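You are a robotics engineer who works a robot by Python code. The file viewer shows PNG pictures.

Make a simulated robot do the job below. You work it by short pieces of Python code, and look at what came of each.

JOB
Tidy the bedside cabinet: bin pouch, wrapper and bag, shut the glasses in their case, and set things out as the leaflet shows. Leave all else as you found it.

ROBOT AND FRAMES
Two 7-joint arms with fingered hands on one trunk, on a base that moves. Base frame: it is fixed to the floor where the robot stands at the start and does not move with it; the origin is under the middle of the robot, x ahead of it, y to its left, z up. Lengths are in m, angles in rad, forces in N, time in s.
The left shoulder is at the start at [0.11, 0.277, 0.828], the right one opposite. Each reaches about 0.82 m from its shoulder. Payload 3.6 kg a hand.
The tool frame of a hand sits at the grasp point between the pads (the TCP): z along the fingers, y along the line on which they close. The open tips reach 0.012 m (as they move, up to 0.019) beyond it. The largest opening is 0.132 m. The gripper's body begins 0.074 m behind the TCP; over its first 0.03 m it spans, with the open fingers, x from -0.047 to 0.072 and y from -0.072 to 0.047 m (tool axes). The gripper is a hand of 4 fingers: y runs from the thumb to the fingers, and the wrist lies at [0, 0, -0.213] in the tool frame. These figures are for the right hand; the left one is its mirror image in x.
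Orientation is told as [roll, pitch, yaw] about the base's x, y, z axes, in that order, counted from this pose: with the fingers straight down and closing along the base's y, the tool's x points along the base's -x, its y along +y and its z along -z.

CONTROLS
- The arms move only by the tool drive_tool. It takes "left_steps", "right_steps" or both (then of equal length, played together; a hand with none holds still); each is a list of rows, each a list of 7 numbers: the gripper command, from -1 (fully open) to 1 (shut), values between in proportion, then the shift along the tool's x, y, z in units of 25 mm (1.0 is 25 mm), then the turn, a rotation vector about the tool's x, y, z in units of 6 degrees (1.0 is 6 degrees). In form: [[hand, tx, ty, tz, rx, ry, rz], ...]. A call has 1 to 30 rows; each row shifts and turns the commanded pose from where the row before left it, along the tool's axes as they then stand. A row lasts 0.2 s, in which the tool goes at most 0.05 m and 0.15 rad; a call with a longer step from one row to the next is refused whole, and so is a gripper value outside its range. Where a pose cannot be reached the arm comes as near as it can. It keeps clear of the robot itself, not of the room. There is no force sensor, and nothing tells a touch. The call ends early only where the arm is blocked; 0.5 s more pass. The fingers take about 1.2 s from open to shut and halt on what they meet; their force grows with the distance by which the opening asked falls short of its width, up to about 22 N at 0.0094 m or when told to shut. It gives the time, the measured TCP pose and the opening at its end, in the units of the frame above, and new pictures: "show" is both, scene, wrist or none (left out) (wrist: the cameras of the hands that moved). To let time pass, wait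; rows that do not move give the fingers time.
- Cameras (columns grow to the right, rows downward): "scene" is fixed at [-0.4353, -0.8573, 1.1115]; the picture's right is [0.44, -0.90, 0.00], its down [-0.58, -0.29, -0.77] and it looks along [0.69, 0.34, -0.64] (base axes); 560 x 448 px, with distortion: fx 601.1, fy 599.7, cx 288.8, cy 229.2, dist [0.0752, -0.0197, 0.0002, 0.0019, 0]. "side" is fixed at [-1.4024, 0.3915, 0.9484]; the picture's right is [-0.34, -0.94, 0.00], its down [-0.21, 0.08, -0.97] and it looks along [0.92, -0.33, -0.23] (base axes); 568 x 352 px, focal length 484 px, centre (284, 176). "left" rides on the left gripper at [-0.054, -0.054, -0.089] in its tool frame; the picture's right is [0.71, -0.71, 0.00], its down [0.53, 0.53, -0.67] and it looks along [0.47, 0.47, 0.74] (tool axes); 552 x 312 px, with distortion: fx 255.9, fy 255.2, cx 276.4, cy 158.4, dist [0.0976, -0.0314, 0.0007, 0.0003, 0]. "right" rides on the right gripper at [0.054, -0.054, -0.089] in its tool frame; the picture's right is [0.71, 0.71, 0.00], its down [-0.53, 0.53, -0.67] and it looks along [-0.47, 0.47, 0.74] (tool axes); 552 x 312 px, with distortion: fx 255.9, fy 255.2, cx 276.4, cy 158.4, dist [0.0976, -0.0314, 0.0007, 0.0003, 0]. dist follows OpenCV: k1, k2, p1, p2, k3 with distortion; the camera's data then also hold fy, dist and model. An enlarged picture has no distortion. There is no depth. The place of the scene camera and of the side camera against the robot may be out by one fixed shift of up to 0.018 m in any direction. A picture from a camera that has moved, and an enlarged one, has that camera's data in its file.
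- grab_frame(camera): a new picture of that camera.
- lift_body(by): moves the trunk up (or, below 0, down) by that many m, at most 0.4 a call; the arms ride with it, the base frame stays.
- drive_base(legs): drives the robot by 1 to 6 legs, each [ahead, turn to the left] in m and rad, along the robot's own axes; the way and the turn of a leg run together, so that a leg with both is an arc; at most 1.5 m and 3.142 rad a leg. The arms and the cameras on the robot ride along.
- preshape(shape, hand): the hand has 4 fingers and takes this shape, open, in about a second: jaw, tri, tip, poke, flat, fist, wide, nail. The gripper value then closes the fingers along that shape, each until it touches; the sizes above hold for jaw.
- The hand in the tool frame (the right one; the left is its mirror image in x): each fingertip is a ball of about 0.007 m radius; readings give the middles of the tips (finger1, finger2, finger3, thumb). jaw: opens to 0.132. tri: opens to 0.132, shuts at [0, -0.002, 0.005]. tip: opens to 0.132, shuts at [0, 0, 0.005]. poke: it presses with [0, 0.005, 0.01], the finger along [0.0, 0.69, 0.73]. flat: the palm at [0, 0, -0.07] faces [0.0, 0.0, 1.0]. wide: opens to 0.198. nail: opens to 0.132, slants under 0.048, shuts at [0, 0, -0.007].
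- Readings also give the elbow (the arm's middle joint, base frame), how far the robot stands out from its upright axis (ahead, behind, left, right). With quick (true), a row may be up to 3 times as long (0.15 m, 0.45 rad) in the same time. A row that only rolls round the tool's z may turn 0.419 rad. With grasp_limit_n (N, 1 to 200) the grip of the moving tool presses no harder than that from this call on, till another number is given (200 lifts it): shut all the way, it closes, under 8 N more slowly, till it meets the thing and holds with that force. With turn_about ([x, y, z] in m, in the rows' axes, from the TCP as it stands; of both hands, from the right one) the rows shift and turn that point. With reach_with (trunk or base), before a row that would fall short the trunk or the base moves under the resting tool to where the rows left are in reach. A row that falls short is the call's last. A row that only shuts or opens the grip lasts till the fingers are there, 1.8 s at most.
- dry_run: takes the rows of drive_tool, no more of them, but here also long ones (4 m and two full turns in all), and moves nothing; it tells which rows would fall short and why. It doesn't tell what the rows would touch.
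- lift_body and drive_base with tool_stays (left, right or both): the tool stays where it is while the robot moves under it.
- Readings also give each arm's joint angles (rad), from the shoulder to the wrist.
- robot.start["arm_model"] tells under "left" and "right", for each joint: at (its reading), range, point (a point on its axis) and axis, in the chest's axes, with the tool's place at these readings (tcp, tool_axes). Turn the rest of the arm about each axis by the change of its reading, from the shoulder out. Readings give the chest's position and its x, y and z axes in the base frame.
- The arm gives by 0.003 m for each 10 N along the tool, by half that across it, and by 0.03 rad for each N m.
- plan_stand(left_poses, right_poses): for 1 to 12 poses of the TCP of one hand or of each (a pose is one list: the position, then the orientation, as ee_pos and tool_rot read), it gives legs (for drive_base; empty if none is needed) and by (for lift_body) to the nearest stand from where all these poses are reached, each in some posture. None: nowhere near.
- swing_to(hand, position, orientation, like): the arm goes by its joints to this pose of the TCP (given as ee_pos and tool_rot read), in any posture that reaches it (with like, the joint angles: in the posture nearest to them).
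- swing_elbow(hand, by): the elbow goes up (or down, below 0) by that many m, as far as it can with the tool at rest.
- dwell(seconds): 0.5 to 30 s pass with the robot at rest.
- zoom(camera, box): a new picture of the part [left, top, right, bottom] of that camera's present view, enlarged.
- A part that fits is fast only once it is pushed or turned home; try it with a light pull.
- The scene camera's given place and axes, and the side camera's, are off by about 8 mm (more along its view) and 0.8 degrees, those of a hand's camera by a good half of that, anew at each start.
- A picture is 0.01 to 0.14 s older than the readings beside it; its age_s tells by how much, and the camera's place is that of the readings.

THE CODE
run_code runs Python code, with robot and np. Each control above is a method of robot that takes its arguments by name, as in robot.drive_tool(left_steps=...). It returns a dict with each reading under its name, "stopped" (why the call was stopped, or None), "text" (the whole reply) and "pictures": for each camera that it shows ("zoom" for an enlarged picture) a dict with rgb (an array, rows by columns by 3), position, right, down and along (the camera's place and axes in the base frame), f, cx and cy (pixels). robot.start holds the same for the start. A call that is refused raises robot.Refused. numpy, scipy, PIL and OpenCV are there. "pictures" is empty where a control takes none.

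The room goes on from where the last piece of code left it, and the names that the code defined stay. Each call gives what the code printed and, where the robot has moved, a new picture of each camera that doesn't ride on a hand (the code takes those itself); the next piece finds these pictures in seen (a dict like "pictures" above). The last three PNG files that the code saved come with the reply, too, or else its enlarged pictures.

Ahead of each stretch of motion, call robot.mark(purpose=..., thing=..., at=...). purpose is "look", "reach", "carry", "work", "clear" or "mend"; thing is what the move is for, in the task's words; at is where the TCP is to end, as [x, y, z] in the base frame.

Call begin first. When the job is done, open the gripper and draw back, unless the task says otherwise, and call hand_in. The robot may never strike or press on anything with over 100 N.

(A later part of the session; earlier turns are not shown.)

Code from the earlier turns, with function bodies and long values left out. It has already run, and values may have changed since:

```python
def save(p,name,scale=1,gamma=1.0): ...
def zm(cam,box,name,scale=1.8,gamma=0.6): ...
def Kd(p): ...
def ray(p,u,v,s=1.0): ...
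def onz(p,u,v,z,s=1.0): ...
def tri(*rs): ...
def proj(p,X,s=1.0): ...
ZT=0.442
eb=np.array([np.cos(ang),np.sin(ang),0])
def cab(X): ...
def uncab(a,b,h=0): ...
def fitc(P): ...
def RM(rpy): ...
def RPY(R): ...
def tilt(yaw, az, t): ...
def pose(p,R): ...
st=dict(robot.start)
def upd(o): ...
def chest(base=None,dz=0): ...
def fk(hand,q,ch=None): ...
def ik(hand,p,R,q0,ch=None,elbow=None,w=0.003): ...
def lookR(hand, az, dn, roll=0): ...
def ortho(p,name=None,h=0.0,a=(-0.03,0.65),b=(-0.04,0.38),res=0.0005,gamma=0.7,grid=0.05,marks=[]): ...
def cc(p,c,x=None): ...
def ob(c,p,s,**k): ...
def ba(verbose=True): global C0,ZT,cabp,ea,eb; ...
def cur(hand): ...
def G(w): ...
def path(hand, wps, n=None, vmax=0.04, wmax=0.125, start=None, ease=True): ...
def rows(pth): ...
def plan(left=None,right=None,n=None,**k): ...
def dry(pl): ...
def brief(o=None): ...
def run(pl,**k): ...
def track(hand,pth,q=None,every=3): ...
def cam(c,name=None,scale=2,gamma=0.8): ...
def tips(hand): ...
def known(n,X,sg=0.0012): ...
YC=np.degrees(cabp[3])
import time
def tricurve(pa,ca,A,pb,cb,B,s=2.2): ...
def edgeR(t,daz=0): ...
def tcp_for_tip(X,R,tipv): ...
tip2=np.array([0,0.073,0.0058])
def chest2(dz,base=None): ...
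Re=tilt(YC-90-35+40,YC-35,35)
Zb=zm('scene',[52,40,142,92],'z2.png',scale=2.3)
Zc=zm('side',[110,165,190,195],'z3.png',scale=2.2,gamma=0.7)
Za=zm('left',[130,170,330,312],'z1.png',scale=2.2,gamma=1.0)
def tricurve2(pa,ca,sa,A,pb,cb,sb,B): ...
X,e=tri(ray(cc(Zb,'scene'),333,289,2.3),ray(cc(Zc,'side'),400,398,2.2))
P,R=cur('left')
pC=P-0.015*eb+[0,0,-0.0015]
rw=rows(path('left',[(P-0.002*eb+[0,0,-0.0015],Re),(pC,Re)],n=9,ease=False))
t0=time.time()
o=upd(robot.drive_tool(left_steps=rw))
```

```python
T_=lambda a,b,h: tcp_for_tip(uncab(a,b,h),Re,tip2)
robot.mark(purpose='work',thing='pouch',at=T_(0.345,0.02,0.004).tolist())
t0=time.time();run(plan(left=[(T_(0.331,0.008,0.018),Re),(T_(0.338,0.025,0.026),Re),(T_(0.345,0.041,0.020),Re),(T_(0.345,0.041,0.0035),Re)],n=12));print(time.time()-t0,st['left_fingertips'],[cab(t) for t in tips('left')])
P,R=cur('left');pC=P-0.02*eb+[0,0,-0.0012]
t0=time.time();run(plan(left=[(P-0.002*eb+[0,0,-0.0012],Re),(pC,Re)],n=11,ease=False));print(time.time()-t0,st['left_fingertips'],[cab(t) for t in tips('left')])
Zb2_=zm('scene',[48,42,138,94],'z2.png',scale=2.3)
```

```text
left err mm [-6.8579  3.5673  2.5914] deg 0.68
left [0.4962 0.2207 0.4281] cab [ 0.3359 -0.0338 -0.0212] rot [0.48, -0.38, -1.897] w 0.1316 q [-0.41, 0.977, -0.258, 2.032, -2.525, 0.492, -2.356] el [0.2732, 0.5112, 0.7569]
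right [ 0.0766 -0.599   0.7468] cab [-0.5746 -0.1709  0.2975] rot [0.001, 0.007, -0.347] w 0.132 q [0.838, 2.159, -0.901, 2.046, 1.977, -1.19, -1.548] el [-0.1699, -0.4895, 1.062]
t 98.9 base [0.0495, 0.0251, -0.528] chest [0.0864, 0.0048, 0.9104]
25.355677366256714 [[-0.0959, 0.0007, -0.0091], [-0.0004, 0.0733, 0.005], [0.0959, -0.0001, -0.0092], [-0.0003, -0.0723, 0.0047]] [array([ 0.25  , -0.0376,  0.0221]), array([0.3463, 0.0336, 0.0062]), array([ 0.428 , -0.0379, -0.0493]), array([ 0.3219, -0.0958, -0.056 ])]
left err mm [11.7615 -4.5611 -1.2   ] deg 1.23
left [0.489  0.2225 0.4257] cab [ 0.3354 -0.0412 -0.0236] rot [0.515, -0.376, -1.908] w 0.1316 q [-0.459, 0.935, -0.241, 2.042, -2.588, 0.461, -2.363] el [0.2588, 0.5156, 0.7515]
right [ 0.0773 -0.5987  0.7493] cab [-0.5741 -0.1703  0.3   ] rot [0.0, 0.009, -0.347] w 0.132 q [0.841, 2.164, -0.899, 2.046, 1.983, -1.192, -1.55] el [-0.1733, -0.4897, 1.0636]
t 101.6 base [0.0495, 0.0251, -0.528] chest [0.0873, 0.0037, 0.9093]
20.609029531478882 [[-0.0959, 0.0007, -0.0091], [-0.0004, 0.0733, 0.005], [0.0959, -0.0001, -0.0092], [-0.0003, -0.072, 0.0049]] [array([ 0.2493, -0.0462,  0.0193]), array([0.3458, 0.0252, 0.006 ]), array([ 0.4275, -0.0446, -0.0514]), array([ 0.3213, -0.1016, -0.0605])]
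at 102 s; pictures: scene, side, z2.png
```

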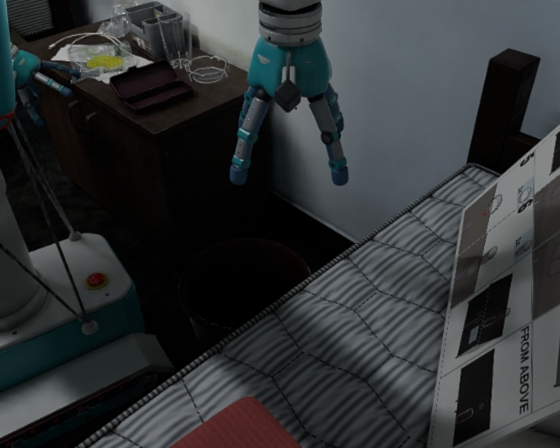

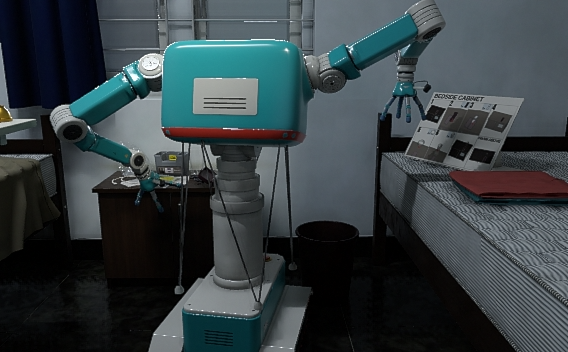

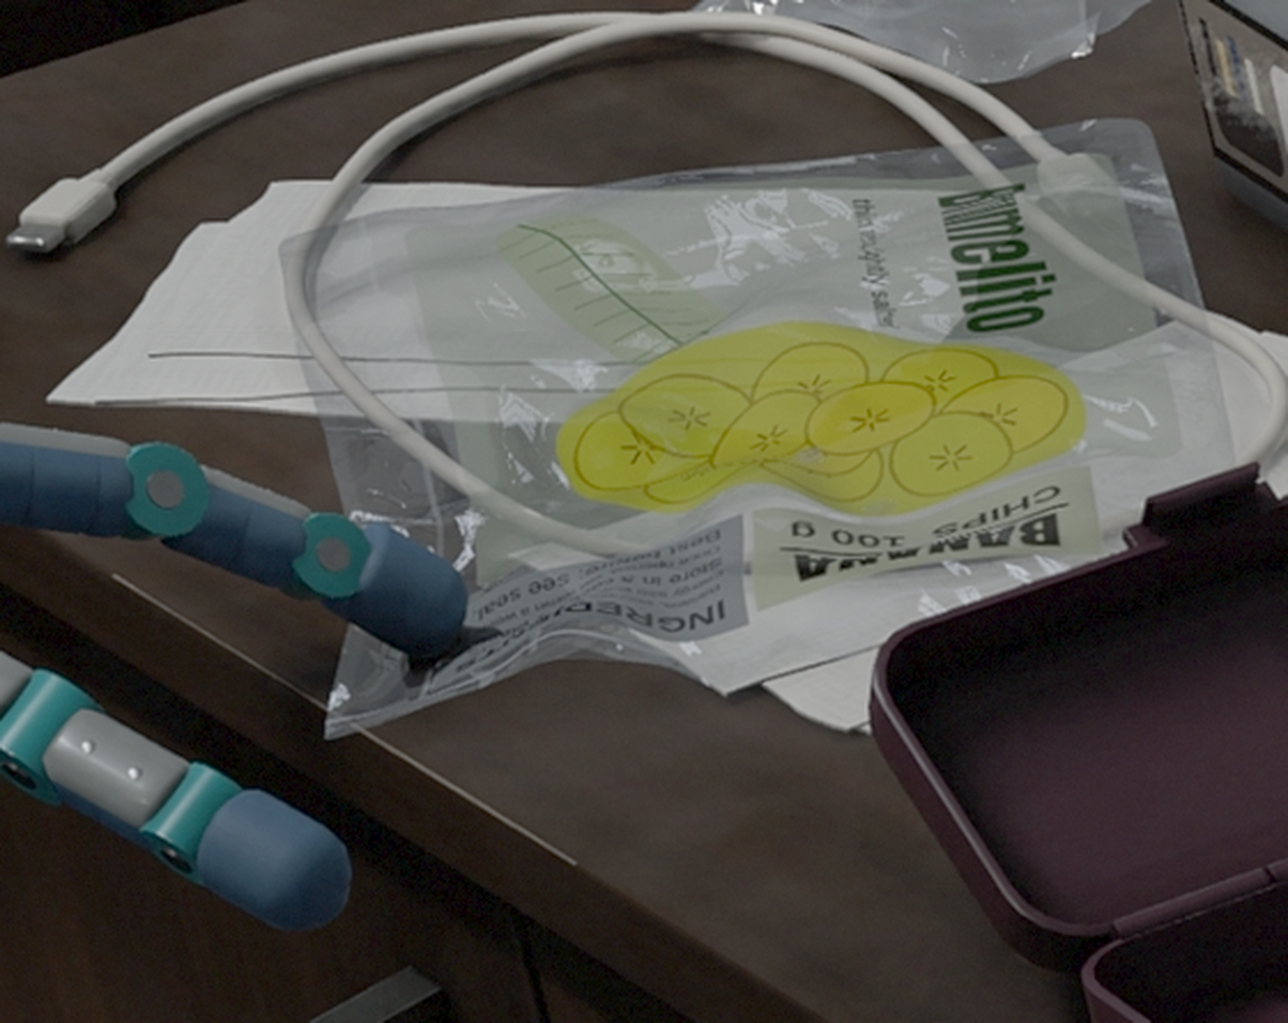

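```python
P,R=cur('left');pC=P-0.014*eb+[0,0,0.0015]
robot.mark(purpose='work',thing='pouch',at=pC.tolist())
t0=time.time();run(plan(left=[(P-0.003*eb+[0,0,0.0015],R),(pC,R)],n=9,ease=False));print(time.time()-t0,st['left_fingertips'],[cab(t) for t in tips('left')])
Zb2_=zm('scene',[48,42,138,94],'z2.png',scale=2.3)
```

```text
left err mm [-0.627   1.0472 -1.4   ] deg 0.43
left [0.4751 0.228  0.4258] cab [ 0.3362 -0.0561 -0.0235] rot [0.518, -0.377, -1.916] w 0.1316 q [-0.506, 0.923, -0.234, 2.065, -2.618, 0.442, -2.368] el [0.2452, 0.5179, 0.7589]
right [ 0.0777 -0.5973  0.7477] cab [-0.5727 -0.1704  0.2984] rot [0.004, 0.015, -0.346] w 0.132 q [0.836, 2.155, -0.902, 2.046, 1.976, -1.19, -1.546] el [-0.165, -0.4897, 1.061]
t 103.8 base [0.0495, 0.0251, -0.528] chest [0.0904, 0.0039, 0.9101]
18.519074201583862 [[-0.0959, 0.0007, -0.0091], [-0.0001, 0.0718, 0.0055], [0.0959, -0.0001, -0.0092], [0.0002, -0.0722, 0.0062]] [array([ 0.2501, -0.0619,  0.0194]), array([0.346 , 0.0092, 0.0051]), array([ 0.4283, -0.0588, -0.0515]), array([ 0.3225, -0.1161, -0.0619])]
at 104 s; pictures: scene, side, z2.png
```

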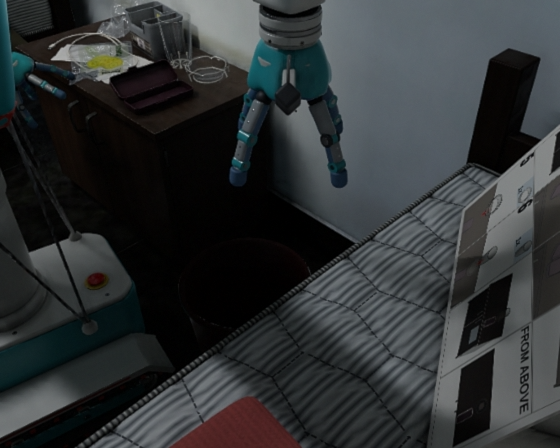

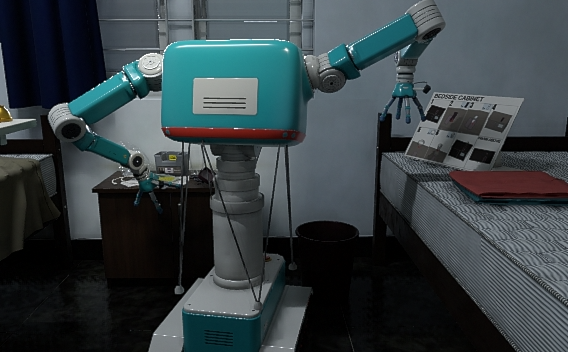

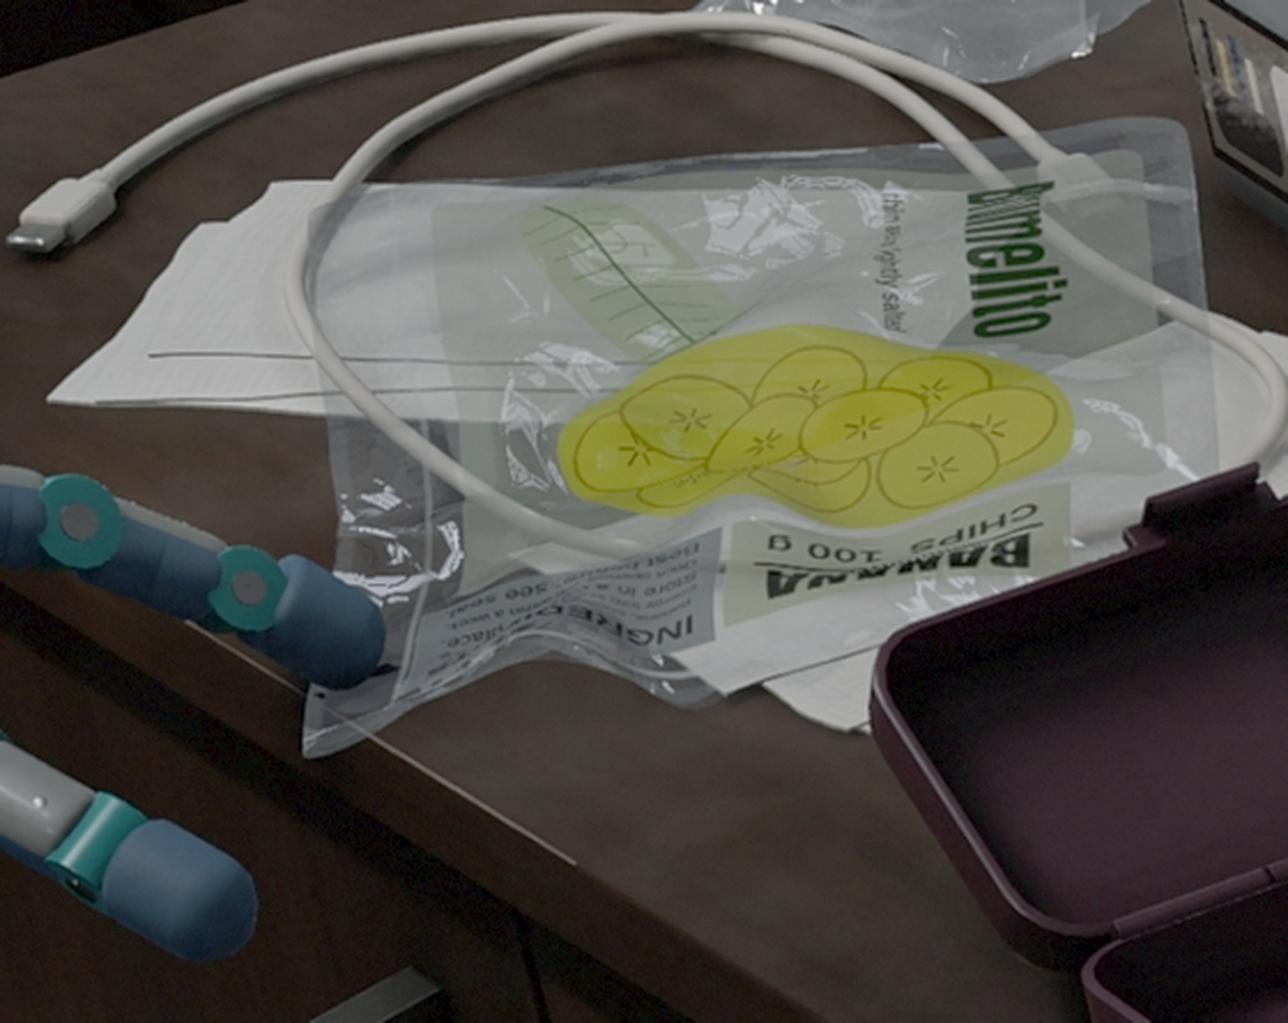

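```python
Zb=zm('scene',[62,62,112,92],'z2.png',scale=2.2)
Za=zm('left',[110,150,290,290],'z1.png',scale=2.2,gamma=0.9)
Zc=zm('side',[150,170,190,195],'z3.png',scale=2.2,gamma=0.7)
print(cab(onz(cc(Zb2_,'scene'),305,755,ZT+0.002,2.3)))
```

```text
[ 0.3225 -0.014   0.002 ]
at 104 s; pictures: z2.png, z1.png, z3.png
```

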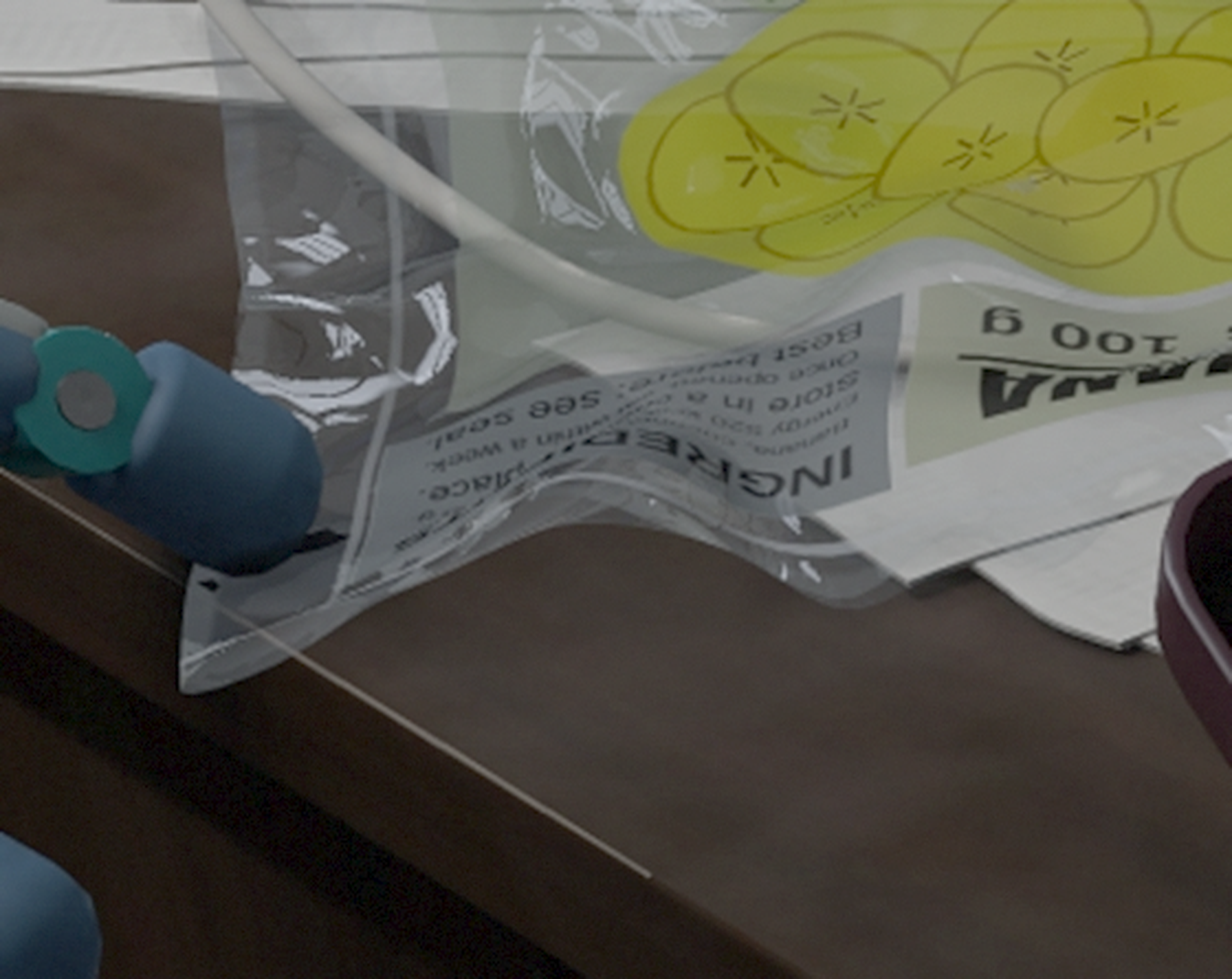

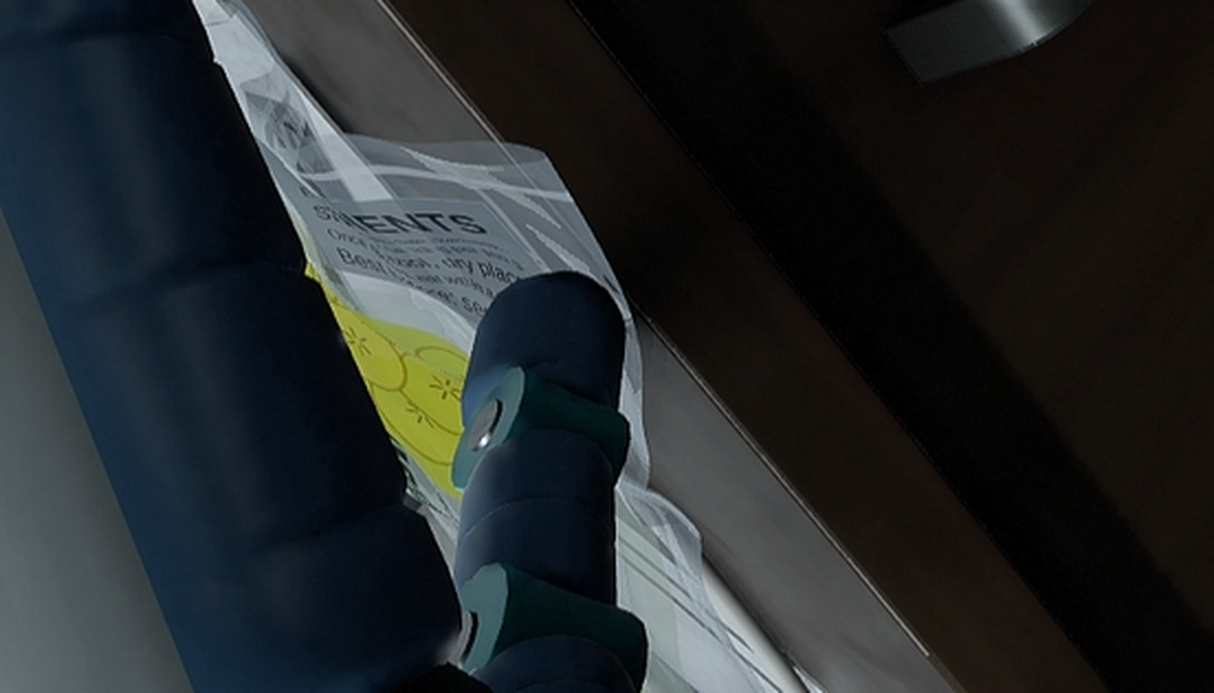

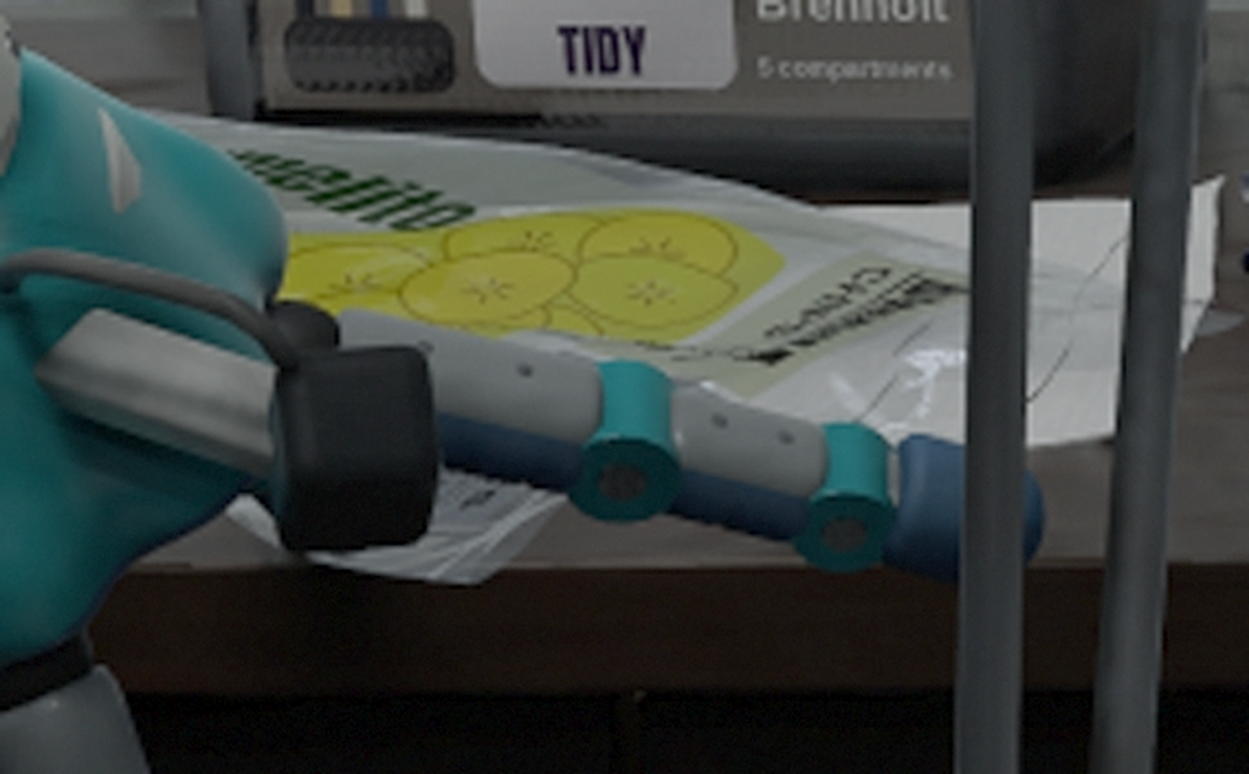

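```python
X,e=tri(ray(cc(Zb,'scene'),182,690,2.2),ray(cc(Za,'left'),543,152,2.2));print('corner',cab(X),e,proj(cc(Zc,'side'),X,2.2))
tricurve2(Za,'left',2.2,[(510,143),(450,140),(400,143),(345,135),(320,110),(280,65),(240,15)],Zb,'scene',2.2,[(182,690),(240,680),(330,635),(430,582),(540,527),(600,522),(700,540),(780,580),(840,606),(900,595)])
print('zip');tricurve2(Za,'left',2.2,[(560,197),(480,183),(400,172),(310,176)],Zb,'scene',2.2,[(185,665),(330,603),(430,565),(530,490),(600,472),(680,500),(780,545),(870,555)])
print('S',tri(ray(cc(Zb,'scene'),385,565,2.2),ray(cc(Za,'left'),472,225,2.2)))
```

```text
corner [ 0.3258 -0.0127  0.0009] [0.0008827458672084848, 0.0008827458672085333] [[461.232  589.6222]]
(510, 143) [305. 648.] [ 0.3248 -0.0003  0.0001] 0.0
(450, 140) [383. 607.] [0.321  0.0067 0.0032] 0.0
(400, 143) [473. 560.] [0.3185 0.0156 0.0057] 0.0
(345, 135) [544. 527.] [0.3142 0.0215 0.0086] 0.0
(320, 110) [498. 548.] [0.3098 0.0144 0.0104] 0.0
(280, 65) [424. 585.] [0.3032 0.0033 0.0128] 0.0
(240, 15) [766. 573.] [0.295  0.0335 0.0061] 0.0
zip
(560, 197) [292. 619.] [ 0.3341  0.0033 -0.0014] 0.0
(480, 183) [416. 570.] [0.3282 0.0141 0.0018] 0.0
(400, 172) [483. 525.] [0.3216 0.0189 0.0071] 0.0
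(310, 176) [598. 472.] [0.3157 0.0288 0.0123] 0.0011
S (array([0.5381, 0.201 , 0.4538]), [0.001980632200516628, 0.001980632200516519])
at 104 s; pictures: none, as the robot has not moved
```

```python
Zq=zm('scene',[100,30,240,125],'z2.png',scale=2.2)
Zq2=zm('side',[170,160,225,195],'z3.png',scale=2.2,gamma=0.7)
q0=np.array(st['left_joint angles'])
for t,daz in [(45,-25),(42,-20),(40,-25),(45,-32)]:
    Rs_=tilt(YC-90+daz,YC+daz,t);w=0.075;th=np.array([0,-(w/2+0.007),0.0047])
    print(t,daz)
    for X in [(0.326,-0.035,-0.012),(0.334,0.022,0.011)]:
        p=tcp_for_tip(uncab(*X),Rs_,th);q,e1,e2,el=ik('left',p,Rs_,q0)
        print(np.round(q,2),'%.3f %.3f'%(e1,e2),el,[np.round(cab(p+Rs_@v),3) for v in ([0,w/2+0.007,0.005],[0.095,0,-0.009],[-0.095,0,-0.009])])
```

```text
45 -25
[-0.48  0.81 -0.16  2.16 -2.83  0.5  -2.8 ] 0.000 0.000 [0.2307 0.5001 0.734 ] [array([0.299, 0.022, 0.051]), array([0.403, 0.025, 0.029]), array([ 0.231, -0.055,  0.029])]
[-0.31  1.03 -0.23  2.13 -2.82  0.52 -2.56] 0.000 0.000 [0.3111 0.507  0.758 ] [array([0.307, 0.079, 0.074]), array([0.411, 0.082, 0.052]), array([0.239, 0.002, 0.052])]
42 -20
[-0.46  0.7  -0.11  2.19 -2.83  0.65 -2.83] 0.000 0.000 [0.213  0.4826 0.7127] [array([0.303, 0.027, 0.047]), array([0.407, 0.02 , 0.028]), array([ 0.229, -0.045,  0.028])]
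[-0.28  0.98 -0.21  2.15 -2.83  0.67 -2.52] 0.000 0.000 [0.3084 0.4995 0.7444] [array([0.311, 0.084, 0.07 ]), array([0.415, 0.077, 0.051]), array([0.237, 0.012, 0.051])]
40 -25
[-0.42  0.89 -0.21  2.18 -2.83  0.61 -2.71] 0.000 0.000 [0.2598 0.5039 0.74  ] [array([0.297, 0.027, 0.045]), array([0.401, 0.028, 0.027]), array([ 0.229, -0.052,  0.027])]
[-0.24  1.08 -0.27  2.13 -2.74  0.62 -2.55] 0.000 0.000 [0.3339 0.5041 0.7645] [array([0.305, 0.084, 0.068]), array([0.409, 0.085, 0.05 ]), array([0.237, 0.005, 0.05 ])]
45 -32
[-0.44  0.99 -0.25  2.13 -2.83  0.38 -2.73] 0.000 0.000 [0.2733 0.5164 0.7633] [array([0.293, 0.019, 0.051]), array([0.395, 0.034, 0.029]), array([ 0.234, -0.067,  0.029])]
[-0.28  1.15 -0.3   2.09 -2.74  0.4  -2.61] 0.000 0.000 [0.3371 0.5124 0.7833] [array([0.301, 0.076, 0.074]), array([0.403, 0.091, 0.052]), array([ 0.242, -0.01 ,  0.052])]
at 104 s; pictures: z2.png, z3.png
```

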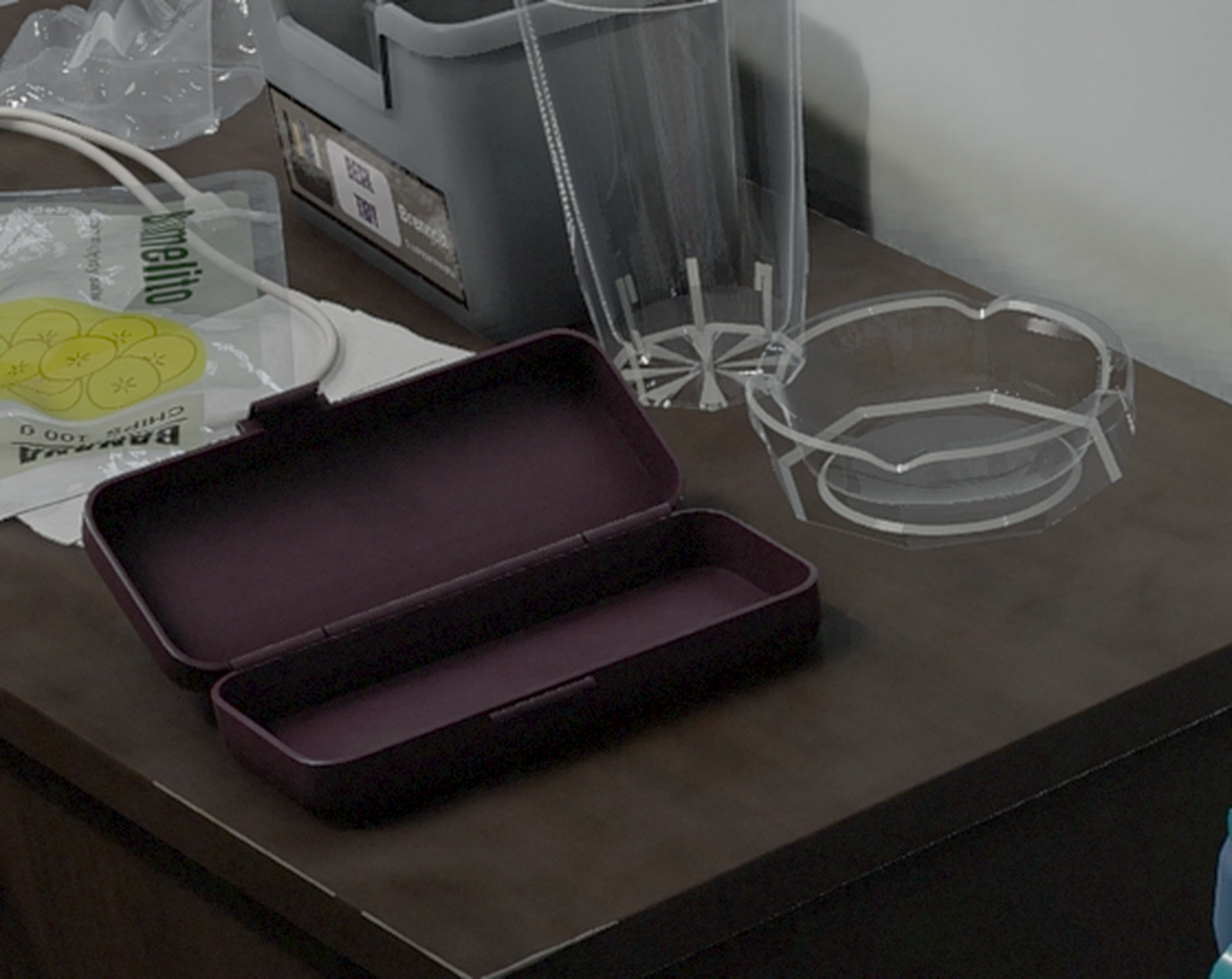

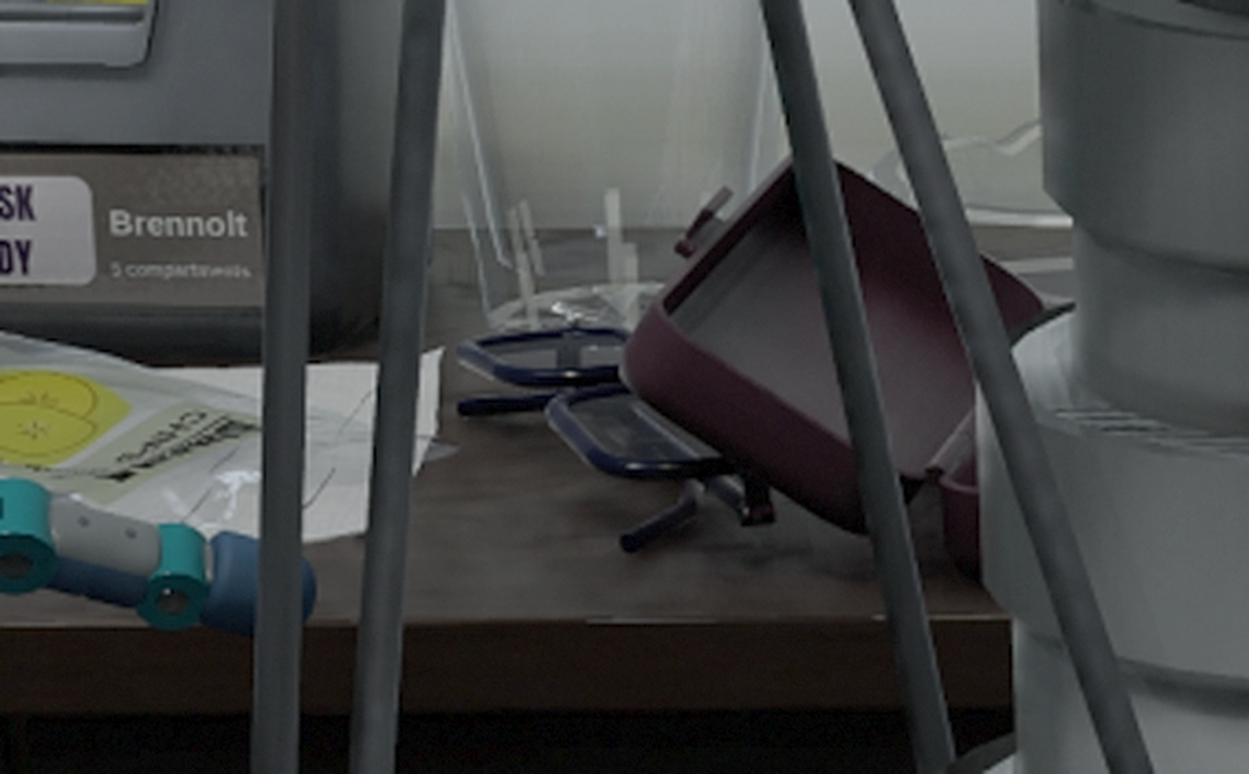

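```python
Rs_=tilt(YC-90-25,YC-25,40);w=0.075;th=np.array([0,-(w/2+0.007),0.0047])
TH=lambda a,b,h: tcp_for_tip(uncab(a,b,h),Rs_,th)
P,R=cur('left')
pl=plan(left=[(P+[0,0,0.018],R,-1),(TH(0.326,-0.045,-0.012),Rs_,G(w)),(TH(0.326,-0.034,-0.012),Rs_,G(w))],vmax=0.008,wmax=0.05);dry(pl)
robot.mark(purpose='reach',thing='pouch',at=pl['left'][0][-1].tolist())
t0=time.time();run(pl);print(time.time()-t0,st['left_fingertips'],[cab(t) for t in tips('left')])
L8=cam('left','l.png');Zb=zm('scene',[55,55,115,100],'z2.png',scale=2)
```

```text
dry 16 every row is in reach
left fingertips at the last pose, as now bent (base frame): [[0.434, 0.128, 0.471], [0.548, 0.153, 0.501], [0.565, 0.268, 0.467], [0.464, 0.23, 0.413]]
left err mm [-13.2654   2.9692  -8.0371] deg 2.38
left [0.5021 0.1929 0.4615] cab [ 0.3115 -0.0194  0.0122] rot [0.663, -0.019, -2.319] w 0.0751 q [-0.415, 0.927, -0.25, 2.183, -2.854, 0.623, -2.632] el [0.2662, 0.5072, 0.7482]
right [ 0.0769 -0.5979  0.7485] cab [-0.5735 -0.171   0.2992] rot [0.001, 0.011, -0.343] w 0.132 q [0.838, 2.157, -0.902, 2.046, 1.977, -1.19, -1.546] el [-0.1692, -0.4867, 1.0622]
t 107.4 base [0.0495, 0.0251, -0.528] chest [0.0872, 0.0049, 0.9115]
35.86478877067566 [[-0.0933, 0.0, -0.0068], [0.0001, 0.0438, 0.0051], [0.0919, -0.0002, -0.0057], [-0.0003, -0.0443, 0.0051]] [array([ 0.2283, -0.0616,  0.0193]), array([0.2964, 0.0152, 0.0351]), array([0.3968, 0.0152, 0.0148]), array([ 0.3237, -0.0487, -0.0191])]
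at 107 s; pictures: scene, side, l.png, z2.png
```

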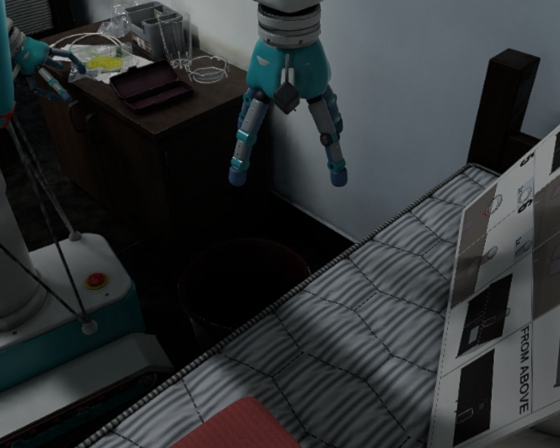

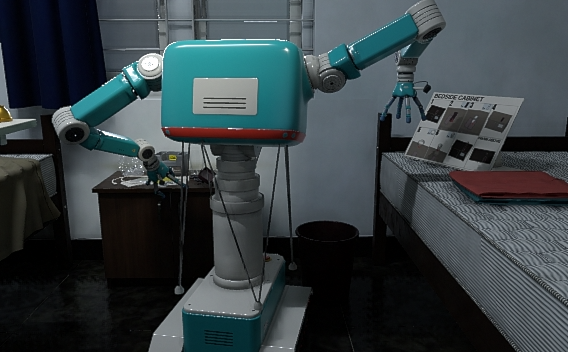

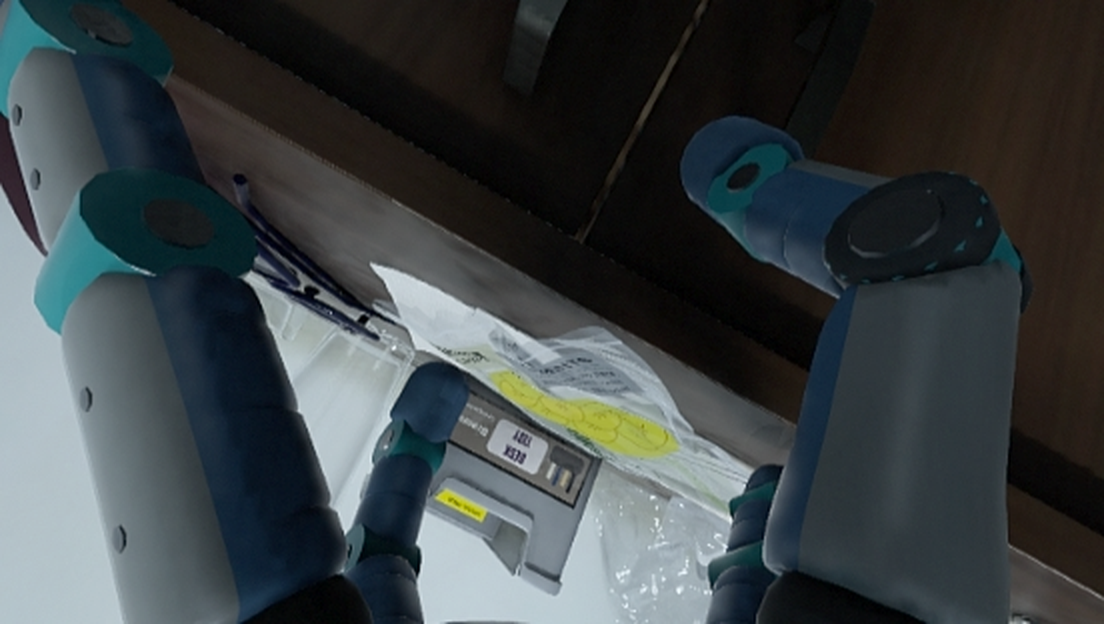

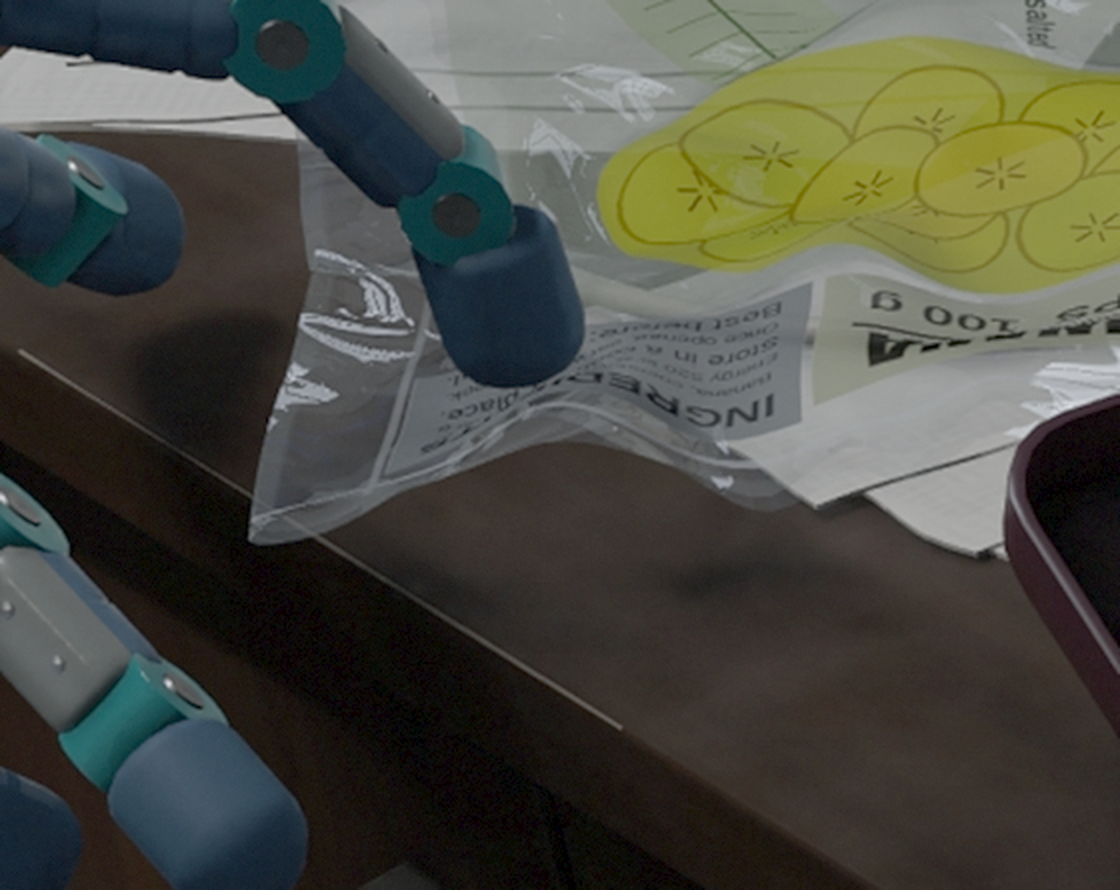

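```python
o=upd(robot.dwell(seconds=0.5));brief(o)
Zb=zm('scene',[62,62,112,92],'z2.png',scale=2.2)
Za=zm('left',[230,140,360,230],'z1.png',scale=2.2,gamma=0.9)
```

```text
left [0.502  0.1929 0.4616] cab [ 0.3114 -0.0195  0.0123] rot [0.663, -0.019, -2.319] w 0.0752 q [-0.417, 0.927, -0.25, 2.183, -2.854, 0.623, -2.632] el [0.2662, 0.5072, 0.7482]
right [ 0.077  -0.5979  0.7486] cab [-0.5735 -0.1709  0.2993] rot [0.001, 0.011, -0.343] w 0.132 q [0.838, 2.157, -0.901, 2.046, 1.977, -1.19, -1.546] el [-0.1692, -0.4867, 1.0622]
t 107.9 base [0.0495, 0.0251, -0.528] chest [0.0872, 0.0049, 0.9115]
at 108 s; pictures: scene, side, z2.png, z1.png
```

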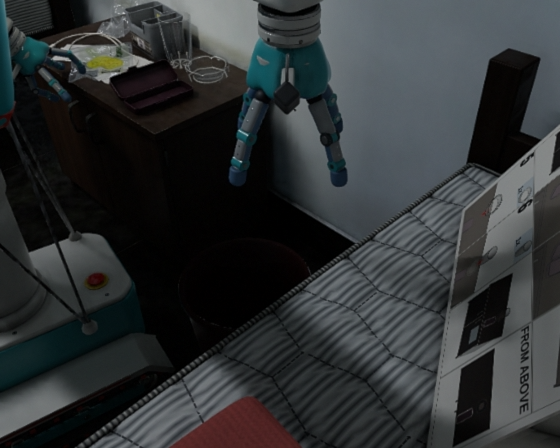

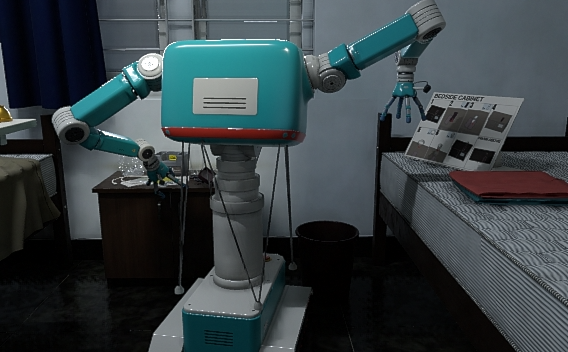

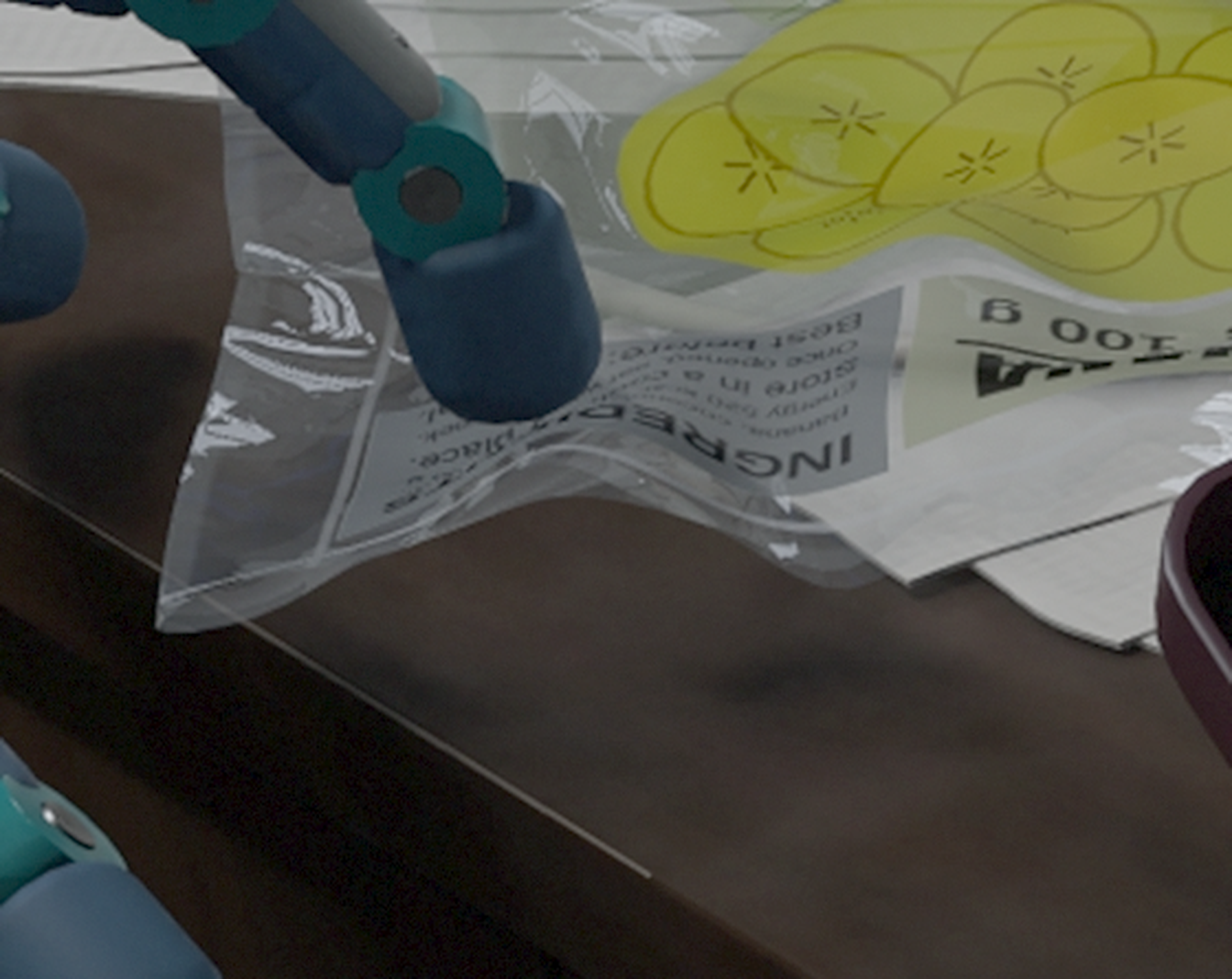

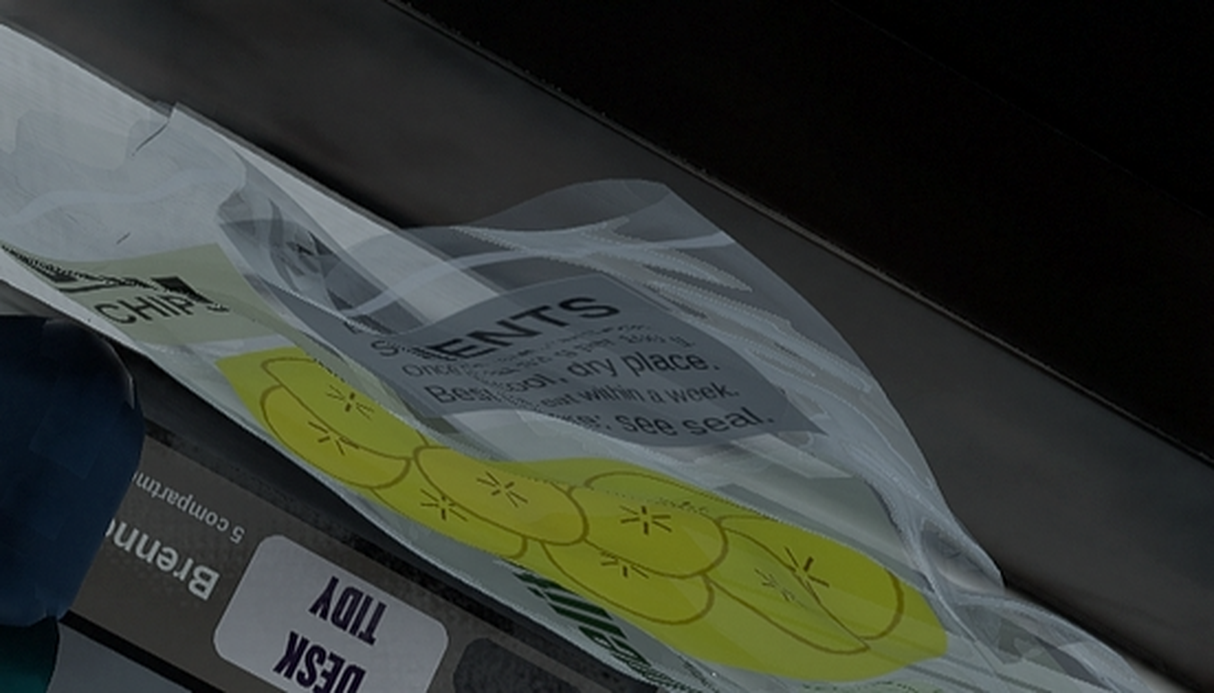

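```python
X,e=tri(ray(cc(Zb,'scene'),158,630,2.2),ray(cc(Za,'left'),665,185,2.2));print('corner',cab(X),e)
print('right edge');tricurve2(Za,'left',2.2,[(610,179),(540,198),(480,222),(410,230)],Zb,'scene',2.2,[(158,630),(230,625),(320,575),(430,540),(530,497),(600,497),(700,520),(780,565),(840,587)])
print('front edge');tricurve2(Za,'left',2.2,[(735,240),(830,335),(900,415),(950,510),(1000,585)],Zb,'scene',2.2,[(158,630),(165,545),(200,410),(238,275),(220,100)])
```

```text
corner [ 0.3267 -0.0132  0.0059] [4.367231186247022e-05, 4.367231186254267e-05]
right edge
(610, 179) [826. 582.] [ 0.3353  0.0585 -0.0177] 0.0
(540, 198) [281. 597.] [ 0.3211 -0.0029  0.0076] 0.0
(480, 222) [352. 565.] [0.3189 0.0038 0.0093] 0.0
(410, 230) [671. 513.] [0.3173 0.0359 0.0038] 0.0
front edge
(735, 240) [161. 599.] [ 0.3335 -0.0092  0.0054] 0.0
(830, 335) [167. 536.] [ 0.3445 -0.0022  0.0056] 0.0
(900, 415) [183. 476.] [0.3543 0.005  0.006 ] 0.0
(950, 510) [205. 392.] [0.3645 0.0138 0.0082] 0.0
(1000, 585) [225. 322.] [0.3744 0.0219 0.0095] 0.0
at 108 s; pictures: none, as the robot has not moved
```

```python
wp=[(TH(*X),Rs_,G(w)) for X in [(0.329,-0.022,-0.008),(0.330,-0.012,0.0),(0.331,-0.006,0.008),(0.333,0.004,0.0115),(0.336,0.016,0.0125)]]
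pl=plan(left=wp,vmax=0.005,wmax=0.03);dry(pl)
robot.mark(purpose='reach',thing='pouch',at=pl['left'][0][-1].tolist())
t0=time.time();run(pl);print(time.time()-t0,st['left_fingertips'],[cab(t) for t in tips('left')])
L8=cam('left','l.png');Zb=zm('scene',[55,50,125,100],'z2.png',scale=2);Zc=zm('side',[140,160,195,195],'z3.png',scale=2,gamma=0.7)
```

```text
dry 16 every row is in reach
left fingertips at the last pose, as now bent (base frame): [[0.5, 0.12, 0.5], [0.594, 0.159, 0.519], [0.628, 0.251, 0.498], [0.546, 0.205, 0.463]]
left err mm [1.4505 0.6912 0.4629] deg 0.15
left [0.5674 0.1842 0.4945] cab [0.324  0.0453 0.0452] rot [0.697, 0.001, -2.333] w 0.0752 q [-0.276, 1.047, -0.213, 2.142, -2.69, 0.637, -2.641] el [0.3166, 0.5061, 0.7606]
right [ 0.0768 -0.5978  0.7488] cab [-0.5734 -0.1711  0.2995] rot [0.001, 0.011, -0.343] w 0.132 q [0.838, 2.159, -0.901, 2.046, 1.977, -1.19, -1.548] el [-0.1717, -0.4872, 1.0611]
t 111.6 base [0.0495, 0.0251, -0.528] chest [0.0869, 0.005, 0.9115]
16.849734783172607 [[-0.0942, 0.0, -0.0066], [0.0001, 0.0438, 0.0051], [0.0932, 0.0005, -0.0056], [-0.0003, -0.0443, 0.0051]] [array([0.2405, 0.0015, 0.0501]), array([0.3084, 0.0787, 0.0694]), array([0.4097, 0.082 , 0.0499]), array([0.3368, 0.0174, 0.0128])]
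at 112 s; pictures: scene, side, l.png, z2.png, z3.png
```

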